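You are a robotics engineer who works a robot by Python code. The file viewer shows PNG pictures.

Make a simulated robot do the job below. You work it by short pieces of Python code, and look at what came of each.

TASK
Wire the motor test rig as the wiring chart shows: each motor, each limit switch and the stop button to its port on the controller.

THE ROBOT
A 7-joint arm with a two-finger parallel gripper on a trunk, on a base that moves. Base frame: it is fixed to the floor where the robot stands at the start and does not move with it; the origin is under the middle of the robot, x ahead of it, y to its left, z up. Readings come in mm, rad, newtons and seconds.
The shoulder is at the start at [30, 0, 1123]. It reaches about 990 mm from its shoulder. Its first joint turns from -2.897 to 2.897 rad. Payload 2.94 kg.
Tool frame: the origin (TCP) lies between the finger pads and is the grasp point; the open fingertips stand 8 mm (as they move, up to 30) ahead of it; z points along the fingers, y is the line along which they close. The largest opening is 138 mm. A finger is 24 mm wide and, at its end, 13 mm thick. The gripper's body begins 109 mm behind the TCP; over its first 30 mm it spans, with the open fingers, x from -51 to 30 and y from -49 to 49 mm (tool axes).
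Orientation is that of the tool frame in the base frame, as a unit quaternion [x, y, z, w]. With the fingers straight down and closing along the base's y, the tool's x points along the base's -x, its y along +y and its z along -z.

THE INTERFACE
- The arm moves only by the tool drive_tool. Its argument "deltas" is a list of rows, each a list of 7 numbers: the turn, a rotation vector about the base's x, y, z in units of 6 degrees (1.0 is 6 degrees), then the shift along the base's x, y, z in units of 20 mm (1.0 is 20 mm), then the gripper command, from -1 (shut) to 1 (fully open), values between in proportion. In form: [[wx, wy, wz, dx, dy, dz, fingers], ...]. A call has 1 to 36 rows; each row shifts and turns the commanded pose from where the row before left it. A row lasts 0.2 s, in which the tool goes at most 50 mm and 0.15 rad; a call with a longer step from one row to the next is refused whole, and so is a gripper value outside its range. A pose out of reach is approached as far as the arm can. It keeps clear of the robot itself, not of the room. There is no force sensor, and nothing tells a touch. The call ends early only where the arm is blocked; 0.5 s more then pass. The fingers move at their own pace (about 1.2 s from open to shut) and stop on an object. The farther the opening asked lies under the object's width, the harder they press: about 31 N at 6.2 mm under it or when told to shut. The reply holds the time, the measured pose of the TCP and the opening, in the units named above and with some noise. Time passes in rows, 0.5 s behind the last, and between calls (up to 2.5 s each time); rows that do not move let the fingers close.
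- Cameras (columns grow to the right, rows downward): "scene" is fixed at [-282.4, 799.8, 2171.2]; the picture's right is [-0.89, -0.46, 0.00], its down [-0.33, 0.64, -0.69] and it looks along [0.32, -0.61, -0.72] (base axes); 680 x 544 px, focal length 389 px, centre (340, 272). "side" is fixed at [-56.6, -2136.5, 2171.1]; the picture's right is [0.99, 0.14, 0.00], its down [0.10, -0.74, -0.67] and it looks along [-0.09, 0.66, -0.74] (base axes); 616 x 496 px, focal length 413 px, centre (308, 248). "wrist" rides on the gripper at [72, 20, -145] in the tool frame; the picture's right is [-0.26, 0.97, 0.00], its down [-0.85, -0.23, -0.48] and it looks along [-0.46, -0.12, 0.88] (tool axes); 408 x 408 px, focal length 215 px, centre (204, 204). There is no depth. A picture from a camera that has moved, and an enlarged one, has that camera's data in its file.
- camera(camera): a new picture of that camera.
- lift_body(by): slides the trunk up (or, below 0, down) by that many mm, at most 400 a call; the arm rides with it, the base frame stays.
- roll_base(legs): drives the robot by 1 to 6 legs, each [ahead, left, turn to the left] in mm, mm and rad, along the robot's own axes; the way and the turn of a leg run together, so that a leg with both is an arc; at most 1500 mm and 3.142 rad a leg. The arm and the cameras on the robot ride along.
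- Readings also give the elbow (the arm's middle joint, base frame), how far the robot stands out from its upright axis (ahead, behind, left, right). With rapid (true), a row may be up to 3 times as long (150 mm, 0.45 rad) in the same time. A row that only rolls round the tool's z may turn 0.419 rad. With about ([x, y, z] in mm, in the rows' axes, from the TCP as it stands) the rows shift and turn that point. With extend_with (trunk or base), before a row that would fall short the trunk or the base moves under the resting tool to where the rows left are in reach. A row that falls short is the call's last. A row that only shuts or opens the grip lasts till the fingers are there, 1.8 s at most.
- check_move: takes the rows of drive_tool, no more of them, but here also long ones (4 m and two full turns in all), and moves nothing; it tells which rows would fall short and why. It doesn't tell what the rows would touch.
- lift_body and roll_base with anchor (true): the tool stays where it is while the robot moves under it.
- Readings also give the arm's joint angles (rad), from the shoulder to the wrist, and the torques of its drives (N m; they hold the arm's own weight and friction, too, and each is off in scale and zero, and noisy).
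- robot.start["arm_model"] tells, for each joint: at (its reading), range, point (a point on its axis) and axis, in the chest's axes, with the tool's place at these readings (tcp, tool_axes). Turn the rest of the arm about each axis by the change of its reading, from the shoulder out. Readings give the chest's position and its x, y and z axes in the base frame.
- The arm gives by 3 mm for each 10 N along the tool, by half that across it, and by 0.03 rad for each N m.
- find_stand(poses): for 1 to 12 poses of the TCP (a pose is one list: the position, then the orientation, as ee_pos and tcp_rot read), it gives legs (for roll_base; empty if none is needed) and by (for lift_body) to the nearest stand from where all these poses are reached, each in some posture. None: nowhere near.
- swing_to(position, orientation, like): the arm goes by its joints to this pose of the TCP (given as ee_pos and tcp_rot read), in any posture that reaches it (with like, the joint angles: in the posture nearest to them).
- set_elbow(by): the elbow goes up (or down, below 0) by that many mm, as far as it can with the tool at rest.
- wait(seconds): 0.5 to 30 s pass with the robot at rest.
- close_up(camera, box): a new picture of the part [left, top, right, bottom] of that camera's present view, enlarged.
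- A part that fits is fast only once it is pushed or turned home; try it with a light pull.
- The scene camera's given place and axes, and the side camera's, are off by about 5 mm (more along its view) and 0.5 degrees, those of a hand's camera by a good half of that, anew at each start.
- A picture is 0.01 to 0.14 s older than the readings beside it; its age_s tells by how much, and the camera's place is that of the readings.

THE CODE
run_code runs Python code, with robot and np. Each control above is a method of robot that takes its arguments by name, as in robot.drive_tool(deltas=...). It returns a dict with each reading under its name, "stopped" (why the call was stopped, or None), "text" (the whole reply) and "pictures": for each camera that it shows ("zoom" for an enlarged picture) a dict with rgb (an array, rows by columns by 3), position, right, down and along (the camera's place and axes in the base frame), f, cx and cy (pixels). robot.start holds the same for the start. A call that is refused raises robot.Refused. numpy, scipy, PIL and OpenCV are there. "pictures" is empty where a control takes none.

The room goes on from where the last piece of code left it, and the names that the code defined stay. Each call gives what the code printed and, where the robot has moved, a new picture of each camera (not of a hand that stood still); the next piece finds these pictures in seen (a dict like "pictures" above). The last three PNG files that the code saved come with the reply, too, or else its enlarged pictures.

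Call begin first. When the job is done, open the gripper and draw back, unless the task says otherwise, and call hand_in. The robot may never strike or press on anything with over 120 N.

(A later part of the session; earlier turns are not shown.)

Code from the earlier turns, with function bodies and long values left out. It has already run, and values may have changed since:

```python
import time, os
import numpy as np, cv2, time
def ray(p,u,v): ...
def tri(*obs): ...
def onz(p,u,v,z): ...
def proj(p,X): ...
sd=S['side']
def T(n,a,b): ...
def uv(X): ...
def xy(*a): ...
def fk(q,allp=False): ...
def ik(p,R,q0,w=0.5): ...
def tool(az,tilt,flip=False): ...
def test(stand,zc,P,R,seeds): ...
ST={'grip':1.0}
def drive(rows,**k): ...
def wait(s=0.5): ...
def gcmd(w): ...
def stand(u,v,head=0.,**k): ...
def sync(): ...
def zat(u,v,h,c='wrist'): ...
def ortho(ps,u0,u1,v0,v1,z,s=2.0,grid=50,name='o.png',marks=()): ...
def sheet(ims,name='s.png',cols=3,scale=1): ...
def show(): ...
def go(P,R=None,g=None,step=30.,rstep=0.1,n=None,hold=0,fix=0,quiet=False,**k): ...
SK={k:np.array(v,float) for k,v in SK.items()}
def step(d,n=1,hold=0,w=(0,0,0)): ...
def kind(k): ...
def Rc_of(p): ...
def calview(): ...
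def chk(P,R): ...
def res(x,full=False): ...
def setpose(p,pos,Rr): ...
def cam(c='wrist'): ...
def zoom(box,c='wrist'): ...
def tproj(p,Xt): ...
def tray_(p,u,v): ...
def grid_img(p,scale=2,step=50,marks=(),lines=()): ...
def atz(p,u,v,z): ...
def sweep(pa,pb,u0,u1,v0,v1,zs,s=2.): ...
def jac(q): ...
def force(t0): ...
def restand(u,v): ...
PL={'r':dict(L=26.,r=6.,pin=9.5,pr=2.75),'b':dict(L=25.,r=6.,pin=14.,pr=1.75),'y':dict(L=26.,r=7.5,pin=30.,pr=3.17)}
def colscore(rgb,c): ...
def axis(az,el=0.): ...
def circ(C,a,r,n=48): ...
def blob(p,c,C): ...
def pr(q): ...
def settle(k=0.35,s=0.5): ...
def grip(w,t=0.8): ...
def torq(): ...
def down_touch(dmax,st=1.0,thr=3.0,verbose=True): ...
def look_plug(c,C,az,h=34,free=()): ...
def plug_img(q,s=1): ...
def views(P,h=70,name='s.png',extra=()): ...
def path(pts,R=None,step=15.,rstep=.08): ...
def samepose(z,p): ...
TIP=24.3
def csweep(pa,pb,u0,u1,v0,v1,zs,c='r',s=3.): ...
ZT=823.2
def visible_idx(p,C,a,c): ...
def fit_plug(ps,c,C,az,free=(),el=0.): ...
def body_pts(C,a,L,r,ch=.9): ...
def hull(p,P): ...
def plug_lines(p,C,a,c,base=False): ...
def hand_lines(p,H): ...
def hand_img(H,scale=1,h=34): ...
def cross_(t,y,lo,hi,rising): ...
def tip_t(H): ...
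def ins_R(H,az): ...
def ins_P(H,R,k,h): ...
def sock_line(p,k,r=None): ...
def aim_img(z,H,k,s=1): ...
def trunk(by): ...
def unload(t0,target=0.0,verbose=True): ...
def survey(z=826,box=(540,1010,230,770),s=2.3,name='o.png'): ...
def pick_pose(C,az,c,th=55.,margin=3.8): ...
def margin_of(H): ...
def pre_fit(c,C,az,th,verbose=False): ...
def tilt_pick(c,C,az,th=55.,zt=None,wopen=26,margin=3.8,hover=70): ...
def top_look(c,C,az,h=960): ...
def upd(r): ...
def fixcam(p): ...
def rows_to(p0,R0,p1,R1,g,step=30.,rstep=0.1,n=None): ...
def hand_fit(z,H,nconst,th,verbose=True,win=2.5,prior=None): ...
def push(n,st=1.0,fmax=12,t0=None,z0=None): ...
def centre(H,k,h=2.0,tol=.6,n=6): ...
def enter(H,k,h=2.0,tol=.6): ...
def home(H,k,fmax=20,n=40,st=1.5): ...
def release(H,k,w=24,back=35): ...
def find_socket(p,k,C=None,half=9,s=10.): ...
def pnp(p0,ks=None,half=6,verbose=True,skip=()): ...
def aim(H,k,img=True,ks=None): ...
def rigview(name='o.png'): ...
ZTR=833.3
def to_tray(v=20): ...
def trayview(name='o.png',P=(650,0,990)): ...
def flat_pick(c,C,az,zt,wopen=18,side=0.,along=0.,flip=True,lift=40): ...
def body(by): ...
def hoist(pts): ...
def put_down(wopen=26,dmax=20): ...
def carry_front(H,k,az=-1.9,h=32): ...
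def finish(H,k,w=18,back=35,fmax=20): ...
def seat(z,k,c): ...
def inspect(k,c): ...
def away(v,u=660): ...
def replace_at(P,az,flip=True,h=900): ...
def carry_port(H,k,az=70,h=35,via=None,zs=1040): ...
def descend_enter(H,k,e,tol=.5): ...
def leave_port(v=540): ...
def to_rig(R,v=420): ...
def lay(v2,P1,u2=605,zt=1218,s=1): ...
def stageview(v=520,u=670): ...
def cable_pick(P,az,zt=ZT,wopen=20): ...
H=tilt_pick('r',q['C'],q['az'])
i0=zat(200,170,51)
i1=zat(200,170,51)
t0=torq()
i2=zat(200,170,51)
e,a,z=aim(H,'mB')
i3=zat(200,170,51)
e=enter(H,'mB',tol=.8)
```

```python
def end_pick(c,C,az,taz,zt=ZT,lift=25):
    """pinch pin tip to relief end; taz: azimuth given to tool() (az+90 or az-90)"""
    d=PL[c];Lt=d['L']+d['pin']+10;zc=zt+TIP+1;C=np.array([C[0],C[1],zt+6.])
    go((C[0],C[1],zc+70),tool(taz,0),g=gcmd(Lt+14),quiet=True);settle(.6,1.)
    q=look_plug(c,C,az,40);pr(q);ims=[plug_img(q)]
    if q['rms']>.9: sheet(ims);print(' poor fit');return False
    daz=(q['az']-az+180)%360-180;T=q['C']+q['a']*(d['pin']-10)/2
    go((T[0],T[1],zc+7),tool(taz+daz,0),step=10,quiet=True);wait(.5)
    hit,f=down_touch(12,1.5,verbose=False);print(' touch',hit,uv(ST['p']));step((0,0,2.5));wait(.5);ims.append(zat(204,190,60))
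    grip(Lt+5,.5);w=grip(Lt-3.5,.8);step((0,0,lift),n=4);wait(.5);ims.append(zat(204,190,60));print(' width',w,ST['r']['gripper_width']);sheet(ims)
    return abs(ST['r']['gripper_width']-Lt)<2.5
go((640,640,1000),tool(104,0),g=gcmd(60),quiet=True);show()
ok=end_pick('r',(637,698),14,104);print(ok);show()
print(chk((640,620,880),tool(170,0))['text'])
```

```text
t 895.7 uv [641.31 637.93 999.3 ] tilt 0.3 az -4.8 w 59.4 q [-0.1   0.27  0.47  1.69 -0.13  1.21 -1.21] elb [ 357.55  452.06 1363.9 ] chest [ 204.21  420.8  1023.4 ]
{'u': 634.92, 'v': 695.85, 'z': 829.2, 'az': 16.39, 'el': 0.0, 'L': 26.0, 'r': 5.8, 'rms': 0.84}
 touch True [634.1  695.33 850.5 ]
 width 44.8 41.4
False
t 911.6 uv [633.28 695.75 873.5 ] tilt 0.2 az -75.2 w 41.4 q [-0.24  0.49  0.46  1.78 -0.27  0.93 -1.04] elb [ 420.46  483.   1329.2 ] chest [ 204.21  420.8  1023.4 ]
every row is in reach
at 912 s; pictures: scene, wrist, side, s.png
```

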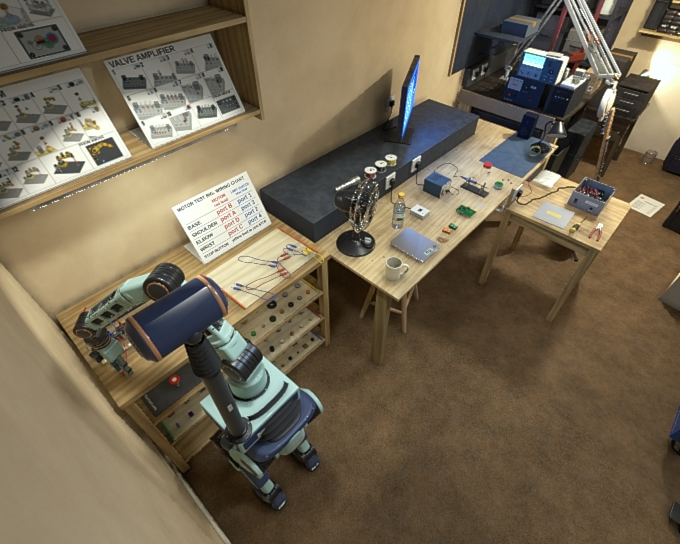

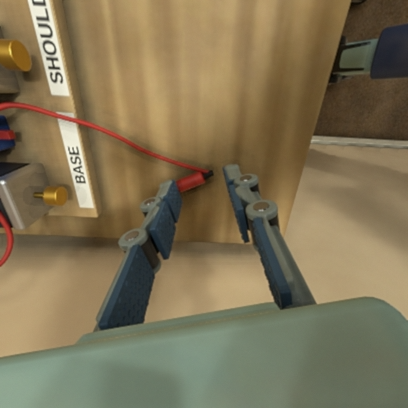

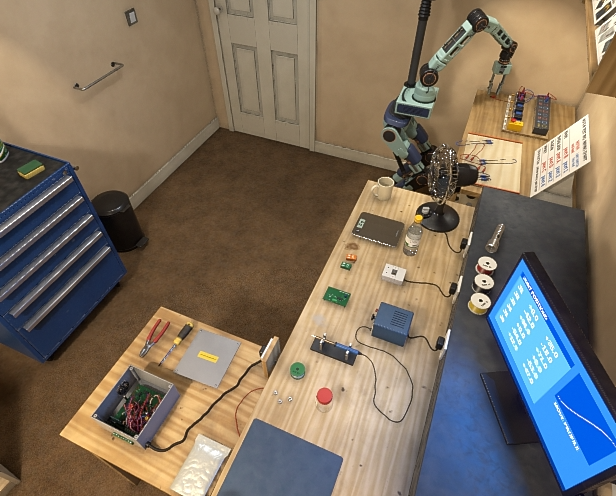

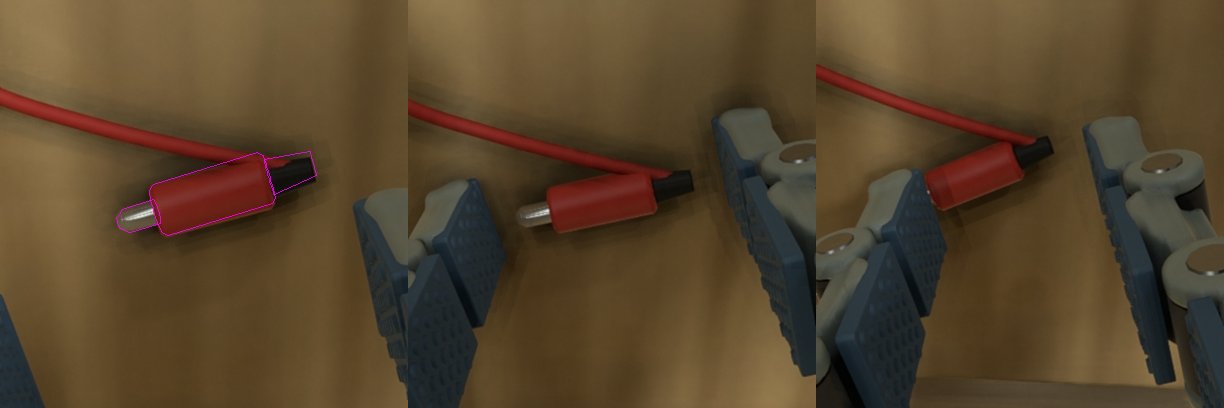

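```python
grip(60,.5);step((0,0,15),n=2);settle();p=cam();z=zat(*proj(p,xy(635,696,829)),34)
ortho(z,600,670,670,720,829,12,grid=5,name='t.png');show()
```

```text
t 914.1 uv [634.23 693.93 888.7 ] tilt 0.2 az -75.2 w 59.7 q [-0.23  0.47  0.47  1.77 -0.25  0.97 -1.05] elb [ 414.05  481.46 1332.  ] chest [ 204.21  420.8  1023.4 ]
at 914 s; pictures: scene, wrist, side, t.png
```

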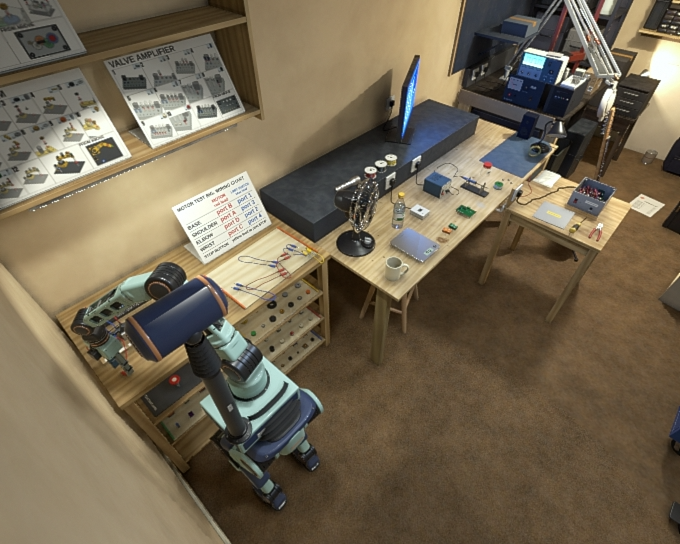

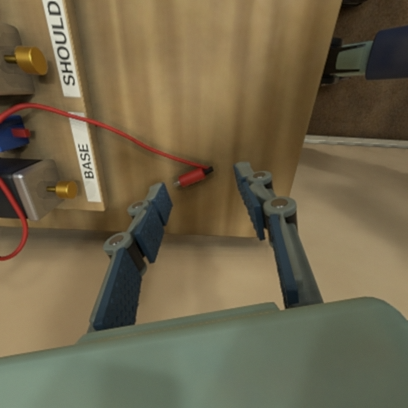

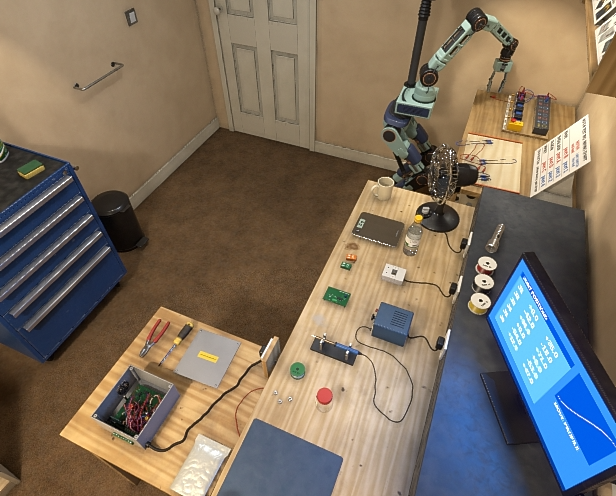

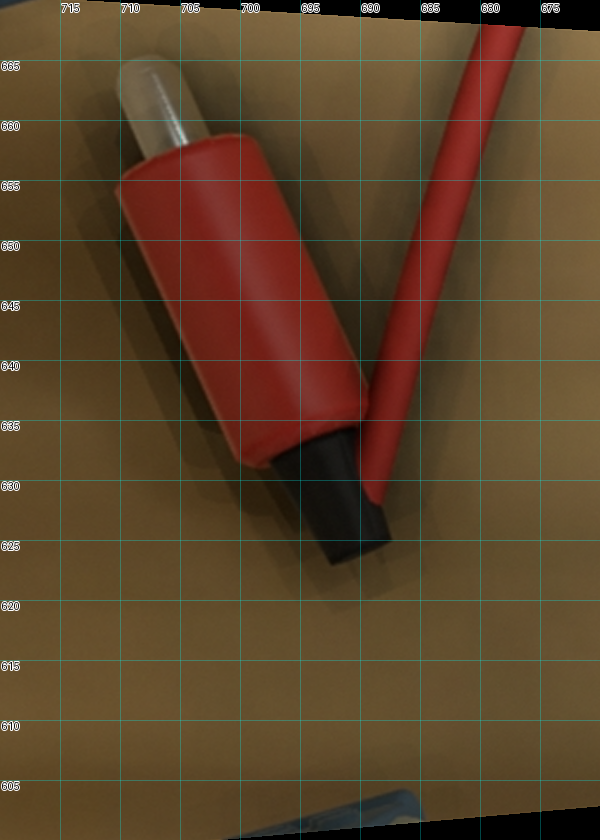

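```python
def flat_pick_at(T,az,zt=ZT,wopen=16,flip=False,lift=25):
    zc=zt+TIP;R=tool(az,0,flip)
    go((T[0],T[1],zc+60),R,g=gcmd(wopen),quiet=True);settle(.6,1.);go((T[0],T[1],zc+18),step=10,quiet=True);settle(.5)
    p=cam();tcp=uv(p['tcp']);ims=[zat(200,190,51)];step([T[0]-tcp[0],T[1]-tcp[1],0]);t0=torq();step([0,0,zc+6-tcp[2]],n=3);wait(.5);f=force(t0)
    hit=True
    if f[2]>-3: hit,f=down_touch(11,1.25,verbose=False)
    print(' touch',hit,uv(ST['p']),'plan %.1f'%zc);step((0,0,2));wait(.5);ims.append(zat(200,190,51))
    if uv(ST['p'])[2]>zc+5: sheet(ims);print(' stopped high');return 0
    w=grip(0,1.0);step((0,0,lift),n=4);wait(.5);ims.append(zat(200,190,51));print(' width',w,ST['r']['gripper_width']);sheet(ims);return ST['r']['gripper_width']
step((0,0,40),n=3)
T=np.array([644.5,699.2,0])+axis(24)*15.5+axis(114)*.8
w=flat_pick_at(T,24);show()
```

```text
touch True [657.47 706.82 849.2 ] plan 847.5
 width 11.6 11.6
t 932.5 uv [655.28 706.91 874.3 ] tilt 0.2 az 108.7 w 11.6 q [-0.45  0.52  0.18  1.69 -0.1   0.95  0.25] elb [ 413.3   517.99 1322.1 ] chest [ 204.21  420.8  1023.4 ]
at 932 s; pictures: scene, wrist, side, s.png
```

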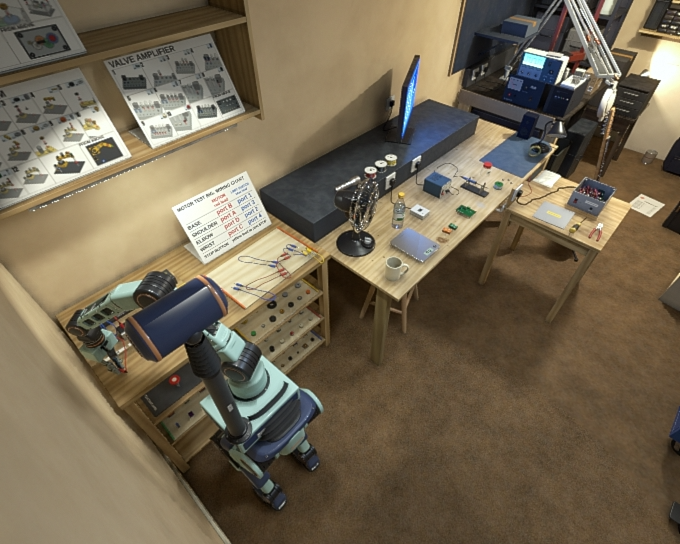

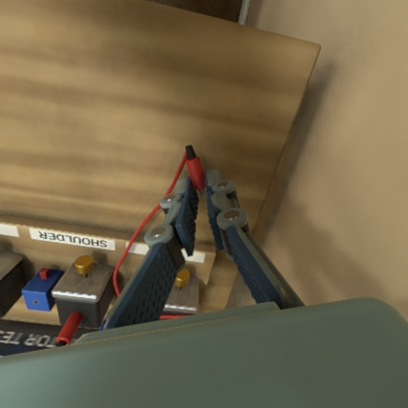

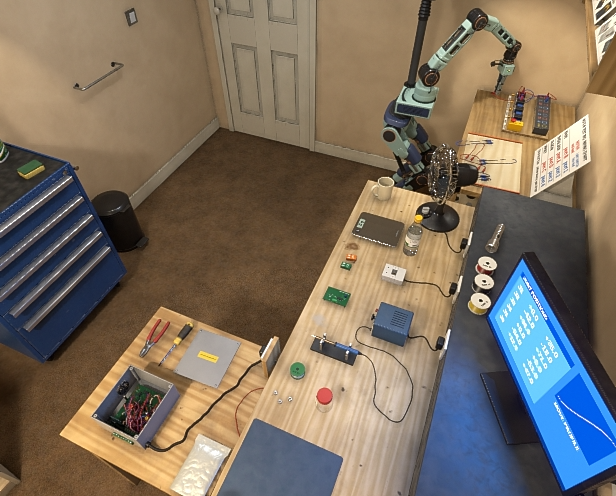

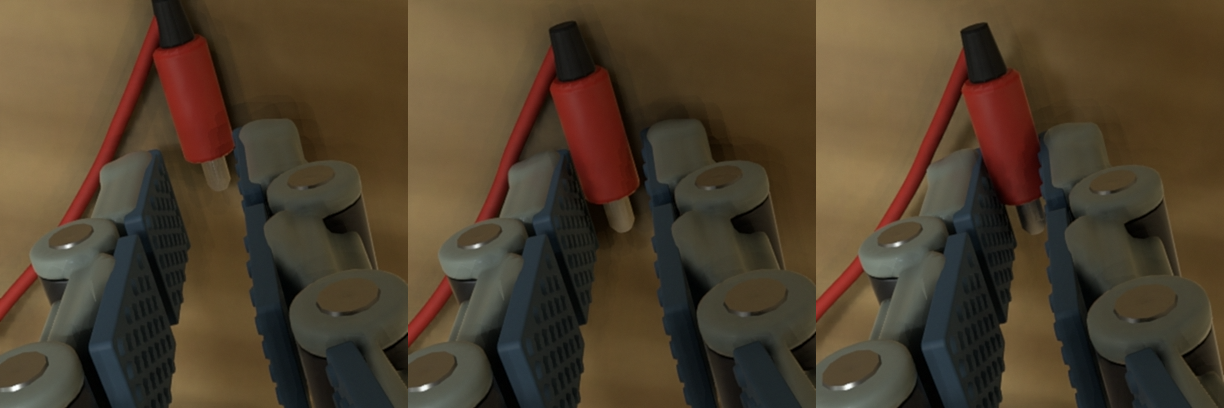

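```python
replace_at((632,685),85,flip=False,h=880)
q=look_plug('r',(631,670,829.2),85);pr(q);show()
go((630,600,980),tool(0,0),g=gcmd(26),quiet=True)
if q['rms']<.7:
    q=top_look('r',q['C'],q['az']);H=tilt_pick('r',q['C'],q['az']);show()
```

```text
down True [631.63 685.08 848.3 ]
{'u': 631.22, 'v': 670.99, 'z': 829.2, 'az': 84.62, 'el': 0.0, 'L': 26.0, 'r': 5.8, 'rms': 0.1}
t 948.8 uv [631.14 684.55 928.5 ] tilt 0.2 az 4.3 w 25.7 q [-0.24  0.39  0.43  1.75 -0.19  1.04 -0.74] elb [ 392.21  475.19 1345.7 ] chest [ 204.21  420.8  1023.4 ]
{'u': 630.58, 'v': 671.71, 'z': 829.2, 'az': 84.55, 'el': 0.0, 'L': 26.0, 'r': 5.8, 'rms': 0.13}
 hover: daz 0.5 shift [-0.52 -1.77  0.01] rms 0.30
 down: hit True z 848.6 (plan 847.2) along 1.3 side 1.3 pitch 0.4
 down: hit True z 848.1 (plan 847.2) along 0.1 side -0.2 pitch 0.3
 width 12.0 n by touch -17.7 by pose -19.3
 hand C [-5.39  0.   26.12] pitch 0.9 res [-0.  0.  0.] edge [9.3 7.9 1.5] wt [1. 1. 0.]
 margin 4.3
t 979.6 uv [631.89 653.48 876.04] tilt 55.2 az 84.5 w 12.0 q [0.08 0.47 0.12 2.22 1.34 0.94 0.56] elb [ 424.18  410.57 1331.2 ] chest [ 204.21  420.8  1023.4 ]
at 980 s; pictures: scene, wrist, side, s.png
```

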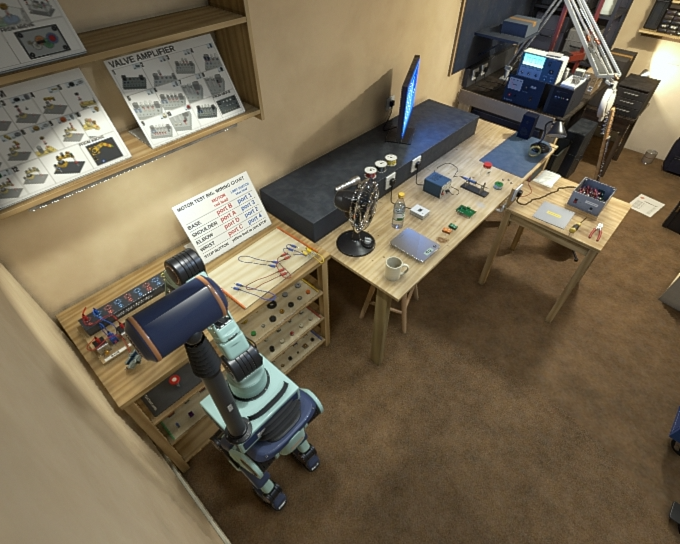

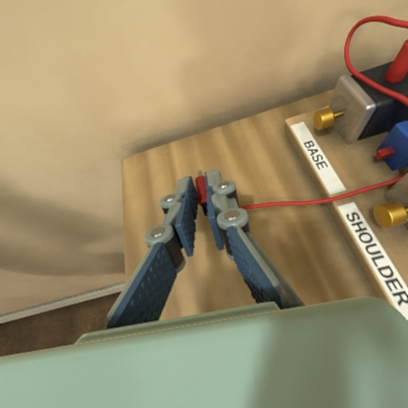

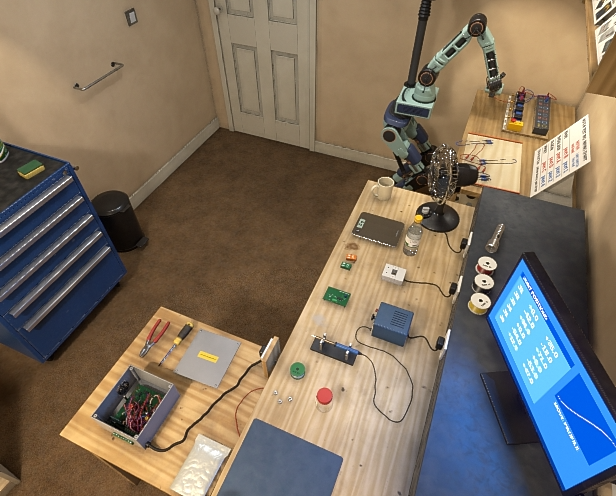

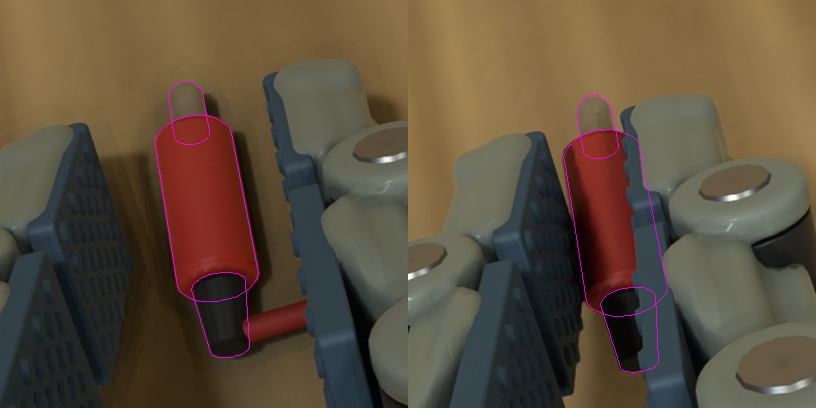

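```python
a=zoom([506,0,616,110],'side');b=zoom([140,60,290,180],'scene');sheet([grid_img(a,1),grid_img(b,1)])
```

```text
at 980 s; pictures: s.png
```

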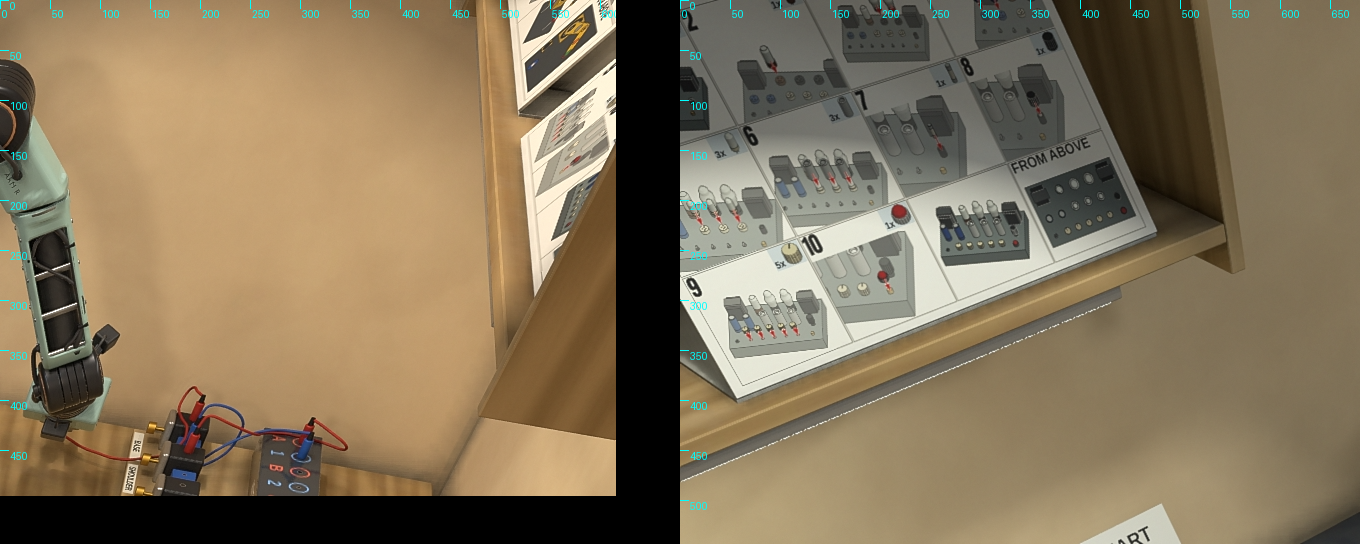

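```python
for n,pa,pb in [('side panel corner',(478,417),(565,269)),('lamp end',(492,327),(432,303)),('card corner',(518,113),None)]:
    if pb: x,e=tri((a,*pa),(b,*pb));print(n,uv(x),e)
```

```text
side panel corner [ 882.25 -330.29 1399.52] [3.5, 3.5]
lamp end [ 894.94 -182.7  1414.63] [2.71, 2.71]
at 980 s; pictures: none, as the robot has not moved
```

```python
def hover_check(H,k):
    settle(s=1.);show();e,a,z=aim(H,k);H1=hand_fit(z,H,H['n'],H['th'])
    v=zat(*proj(sd,xy(860,SK[k][1],900)),40,'side');sheet([aim_img(z,H,k),v]);return e
R=ins_R(H,70);T=ins_P(H,R,'B',35)
go((640,650,980),step=15,quiet=True)
go((690,640,1060),ins_R(H,0),step=15,rstep=.08,quiet=True)
path([((770,640,1170),R),(870,620,1110),(T[0]-15,T[1]+10,1030),T],step=12)
e=hover_check(H,'B')
```

```text
t 997.9 uv [935.14 578.77 962.62] tilt 35.9 az 69.9 w 11.8 q [ 0.04  0.87  0.1   0.93  0.56  1.15 -1.39] elb [ 529.3   416.06 1230.8 ] chest [ 204.21  420.8  1023.4 ]
 tip-socket [ 1.    0.7  37.52] lean [0. 0.] n 3 rms 0.00
 hand C [-5.31  0.   26.23] pitch 1.7 res [-0.  0.  0.] edge [6.2 8.4 1.9] wt [1. 1. 0.]
at 998 s; pictures: scene, wrist, side, s.png
```

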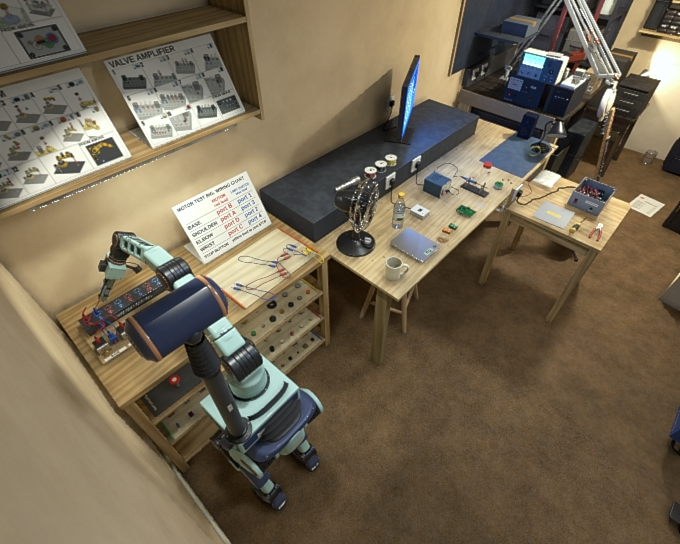

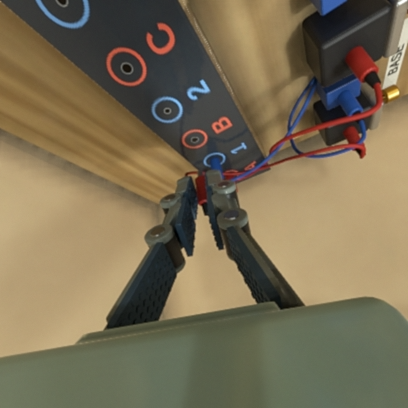

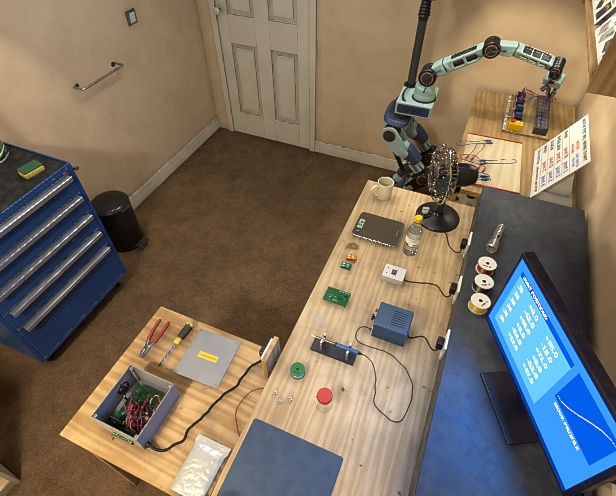

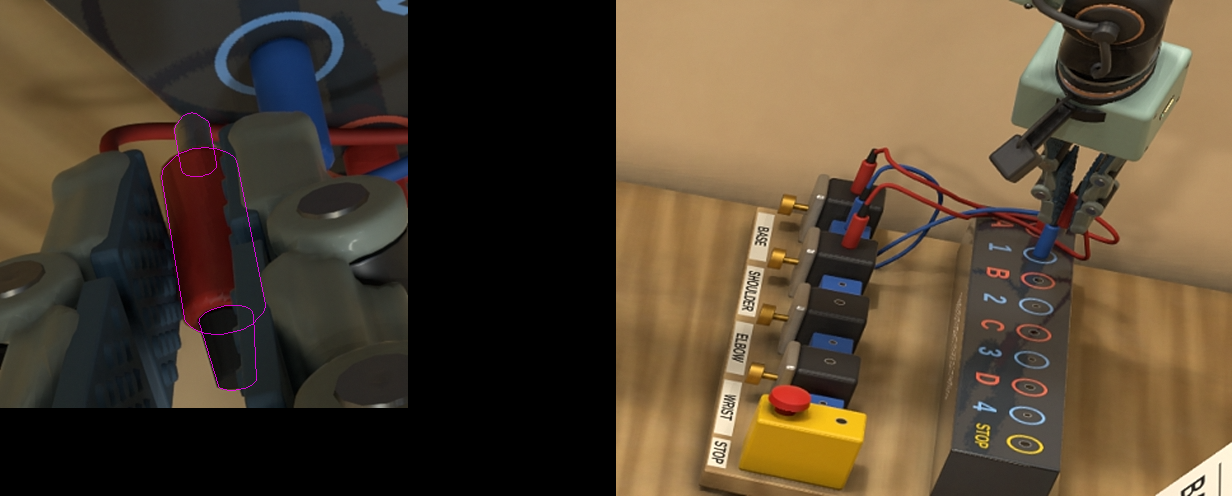

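```python
def insert(H,k,e,w=22,tol=.7,back=35):
    e=descend_enter(H,k,e,tol)
    if e is None: return False
    os.replace('s.png','s0.png')
    if e[2]>-1.8: print('not entered');return False
    ok=finish(H,k,w=w,back=back)
    if ok: os.remove('s0.png')
    return ok
if insert(H,'B',e): p=leave_port(560)
```

```text
tip-socket [-0.42 -1.66  4.55] lean [0.3 0.1] n 5 rms 0.02
 tip-socket [-0.06 -0.21  1.92] lean [0.2 0.1] n 4 rms 0.02
  down/force -0.2/-0.3 0.6/0.5 1.6/1.4 2.6/2.3 3.0/3.1 3.6/4.3 3.7/4.9 4.5/5.4 F [-0.87 -0.58 -5.39]
 tip-socket [-0.2   0.1  -3.11] lean [0.2 0.4] n 4 rms 0.04
  down/force 4.7/6.1 5.9/8.2 6.2/8.8 5.6/11.2 9.6/8.5 9.9/10.2 9.9/11.9 9.9/13.6 10.0/14.8 10.4/17.5 10.6/20.0 10.7/21.5 F [  3.8   -0.22 -21.51]
 tip-socket [ 0.3   0.32 -9.24] lean [1.  0.7] n 4 rms 0.04
  F [-3.27 -2.2   3.19] meas [934.46 576.85 914.51]
 tip-socket [-0.01  0.09 -9.18] lean [ 0.2 -0.2] n 4 rms 0.01
 seat gap (edge strength) B [(-0.23, 5.4), (0.08, 9.2)] n 4 rms 0.02
at 1037 s; pictures: scene, wrist, side, s.png, o.png
```

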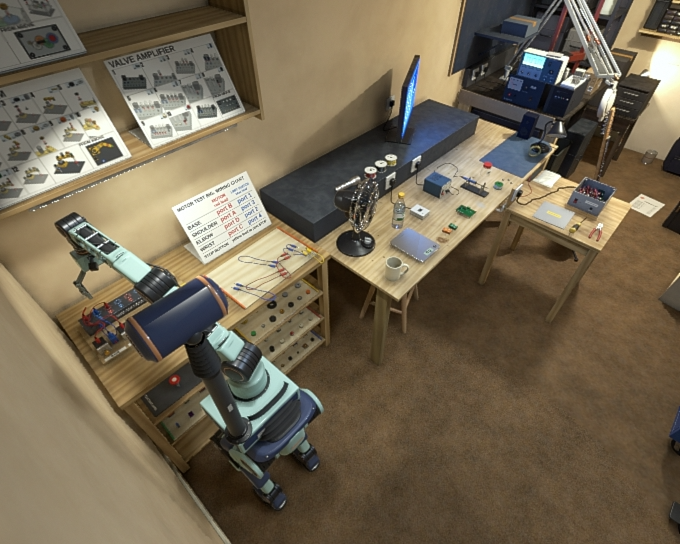

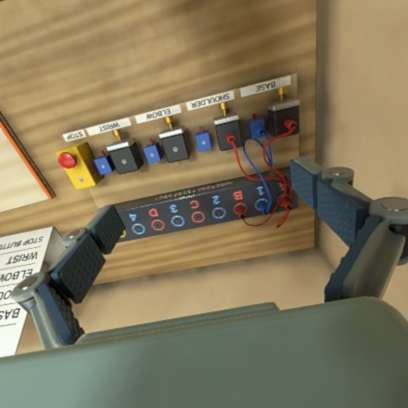

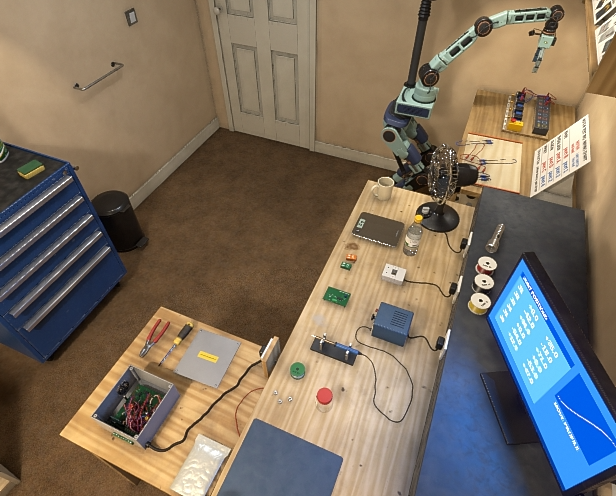

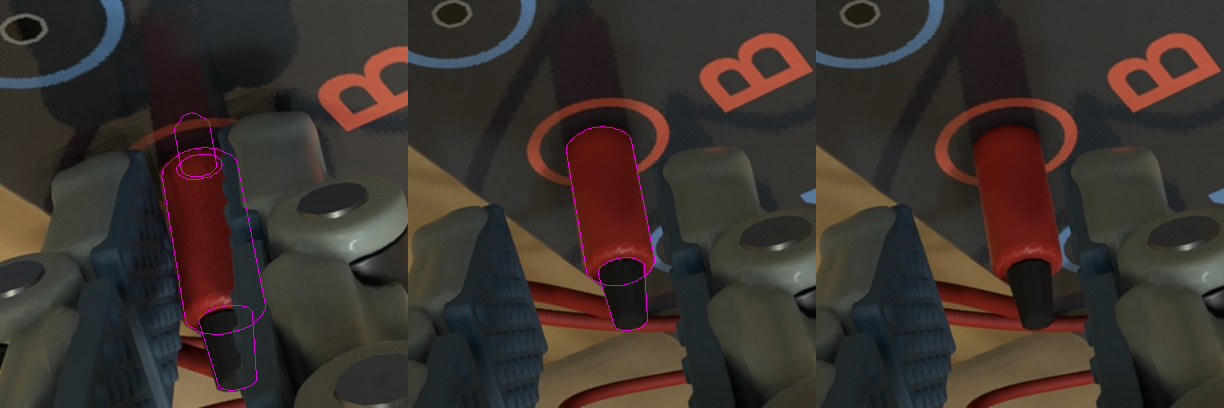

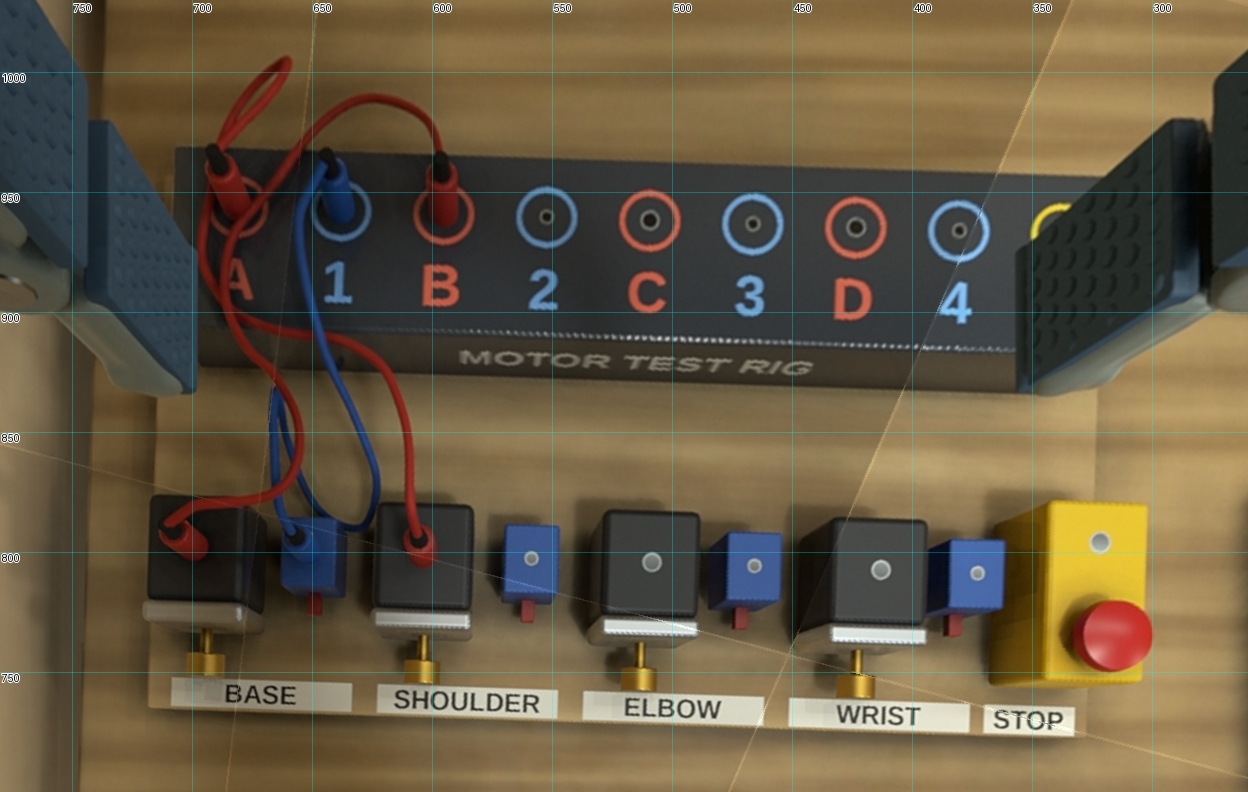

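```python
to_tray(60)
go((650,130,1000),tool(20,0),g=gcmd(28),quiet=True)
ok=flat_pick('b',(670,128),20,ZTR,side=-.6,flip=False);print(ok);show()
if ok:
    os.replace('s.png','s0.png');hoist([(660,125,960),(640,115,1170)])
```

```text
stand drift [0. 0. 0.]
t 1044.3 uv [ 638.13   50.98 1062.6 ] tilt 0.1 az 96.7 w 138.3 q [-0.39  0.07 -0.42  1.74  0.03  1.34 -0.04] elb [ 291.04   60.41 1381.9 ] chest [ 200.6    53.71 1025.6 ]
{'u': 669.62, 'v': 131.19, 'z': 839.3, 'az': 20.65, 'el': 0.0, 'L': 26.0, 'r': 5.8, 'rms': 0.41}
 touch True z 856.9 (plan 857.6) [ 1.1  -1.03 -3.14]
 width 11.5 11.5
True
t 1062.0 uv [671.71 128.66 897.4 ] tilt 0.2 az -162.8 w 11.5 q [-0.41  0.34 -0.28  1.9   0.11  0.93 -0.29] elb [ 373.33  106.6  1353.2 ] chest [ 200.6    53.71 1025.6 ]
t 1072.0 uv [ 640.44  114.57 1289.7 ] tilt 0.1 az -162.8 w 11.5 q [-0.42  0.11 -0.31  1.31  0.04  1.72 -0.25] elb [ 299.21   72.66 1477.  ] chest [ 200.19   53.31 1122.8 ]
at 1072 s; pictures: scene, wrist, side, s0.png, s.png
```

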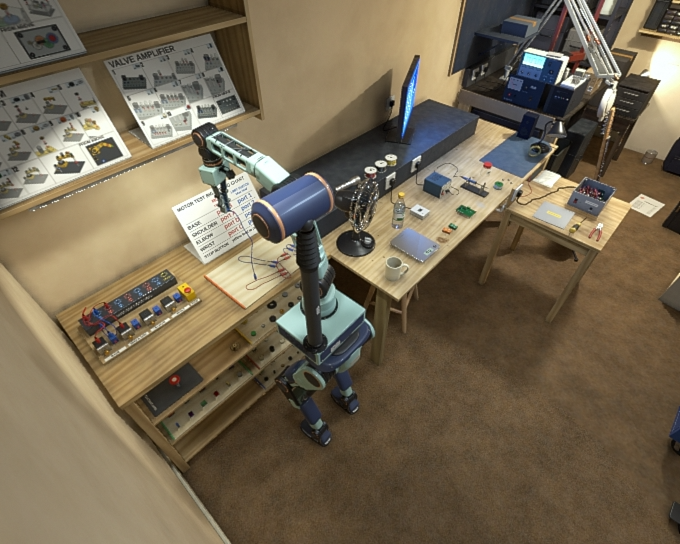

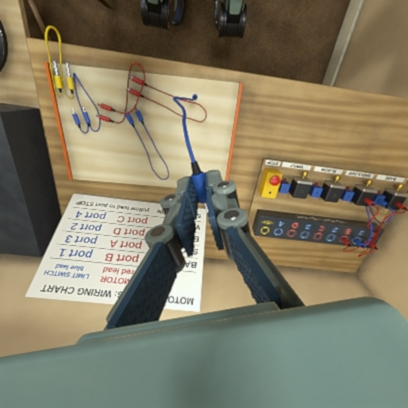

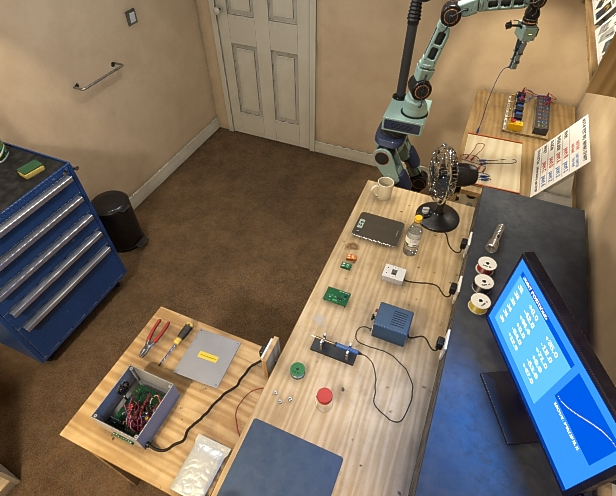

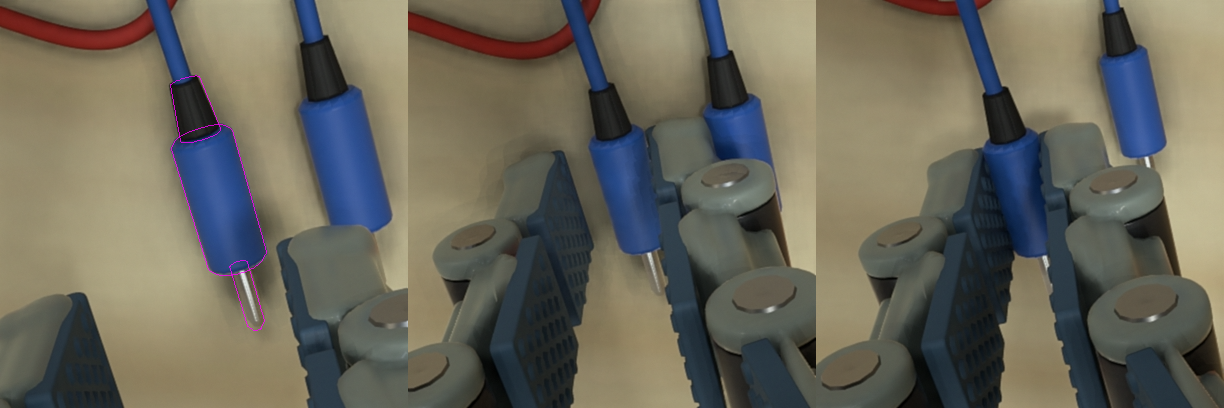

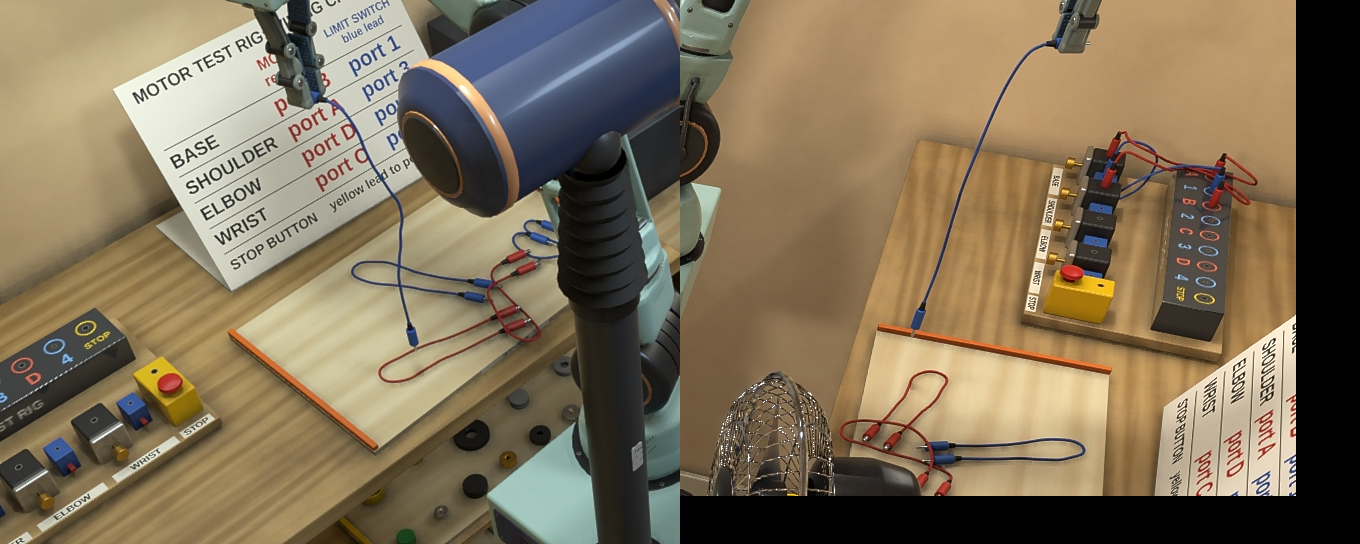

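```python
to_rig(tool(90,0));lay(430,(635,680),u2=635,s=1)
p=stageview()
```

```text
stand drift [0. 0. 0.]
t 1082.7 uv [ 612.14  411.99 1289.7 ] tilt 0.2 az 96.4 w 11.5 q [-0.3   0.02 -0.31  1.42  0.01  1.7  -1.58] elb [ 270.55  420.78 1480.4 ] chest [ 200.14  419.31 1122.9 ]
 down True [635.59 678.43 849.5 ]
at 1119 s; pictures: scene, wrist, side, o.png
```

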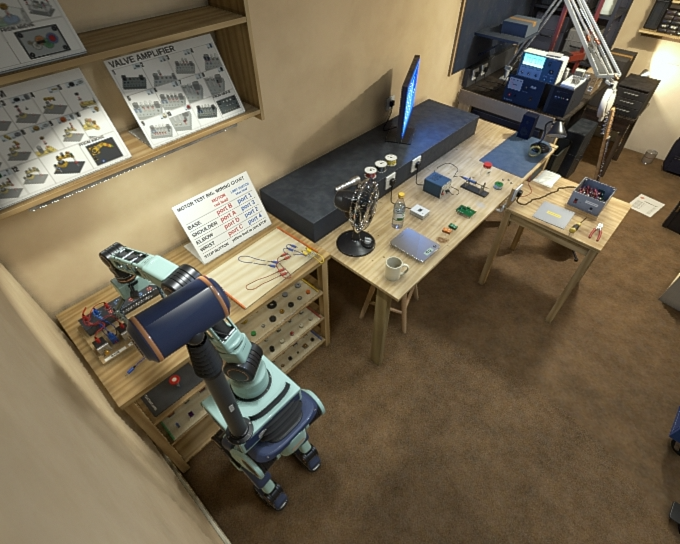

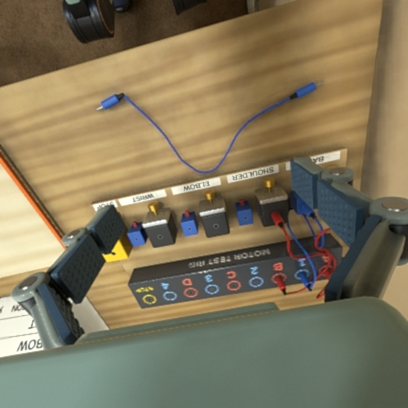

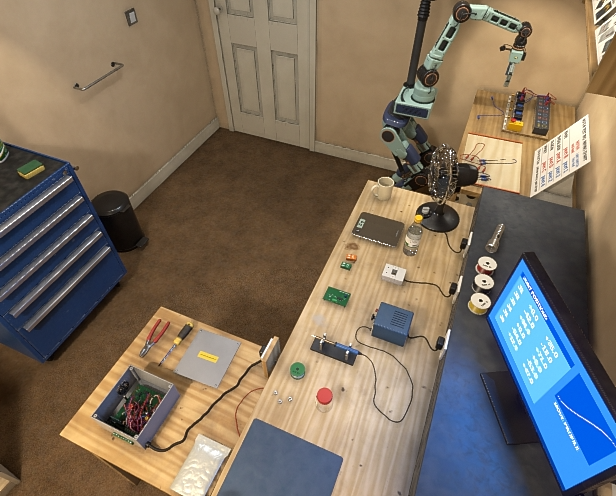

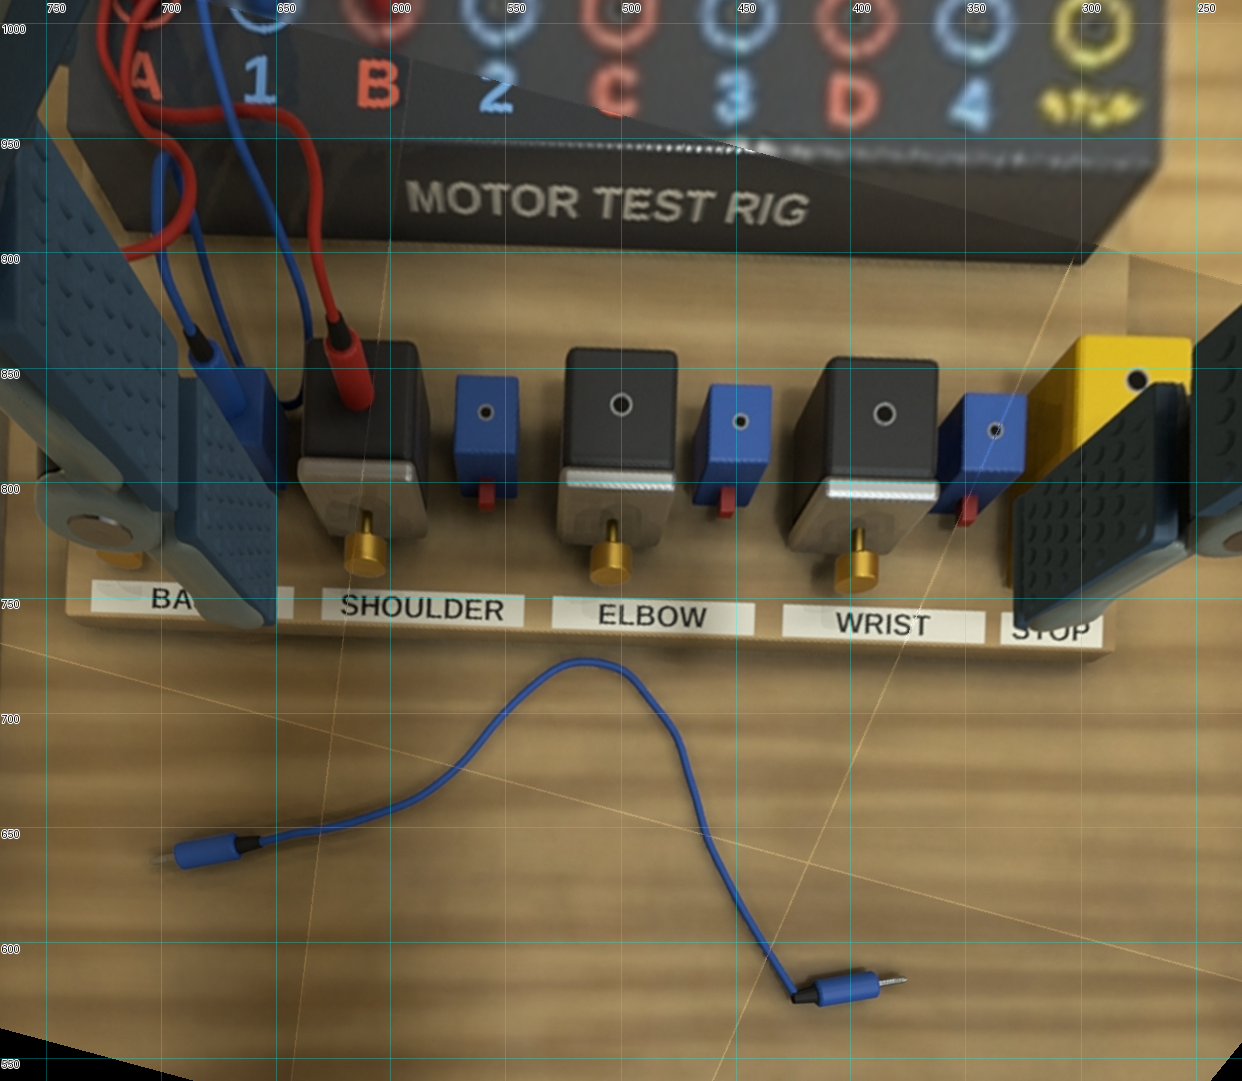

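```python
go((640,620,1000),tool(100,0,True),g=gcmd(30),quiet=True)
q=top_look('b',(639,678),100)
H=tilt_pick('b',q['C'],q['az']);show()
if H: os.replace('s.png','s0.png');e=carry_front(H,'lE')
```

```text
{'u': 639.73, 'v': 676.48, 'z': 829.2, 'az': 99.19, 'el': 0.0, 'L': 26.0, 'r': 5.8, 'rms': 10.17}
 hover: daz 4.7 shift [-1.47  1.89  0.  ] rms 1.34
 down: hit True z 847.9 (plan 847.2) along -0.3 side -0.3 pitch -2.1
 width 12.1 n by touch -17.7 by pose -19.1
 hand C [-5.52  0.   25.7 ] pitch -2.0 res [-0.    0.03 -0.05] edge [10.8  4.5  2.2] wt [1.   1.   0.54]
 margin 4.6
t 1138.0 uv [640.17 662.04 877.45] tilt 55.3 az 99.3 w 12.1 q [-0.24  0.59 -0.23  1.97  1.21  1.23  0.61] elb [ 454.7   464.17 1303.9 ] chest [ 198.12  417.9  1023.3 ]
t 1149.0 uv [777.23 460.86 950.05] tilt 32.6 az -1.9 w 12.1 q [-0.37  0.22 -0.27  2.03 -0.07  0.34  0.21] elb [ 334.88  450.11 1368.  ] chest [ 198.12  417.9  1023.3 ]
 tip-socket [-1.06 -1.18 31.52] lean [-0.3 -0.1] n 8 rms 0.01
 hand C [-5.53  0.   25.68] pitch -1.0 res [-0.01  0.03 -0.03] edge [4.9 9.2 3.4] wt [1.   1.   0.86]
at 1149 s; pictures: scene, wrist, side, s0.png, s.png
```

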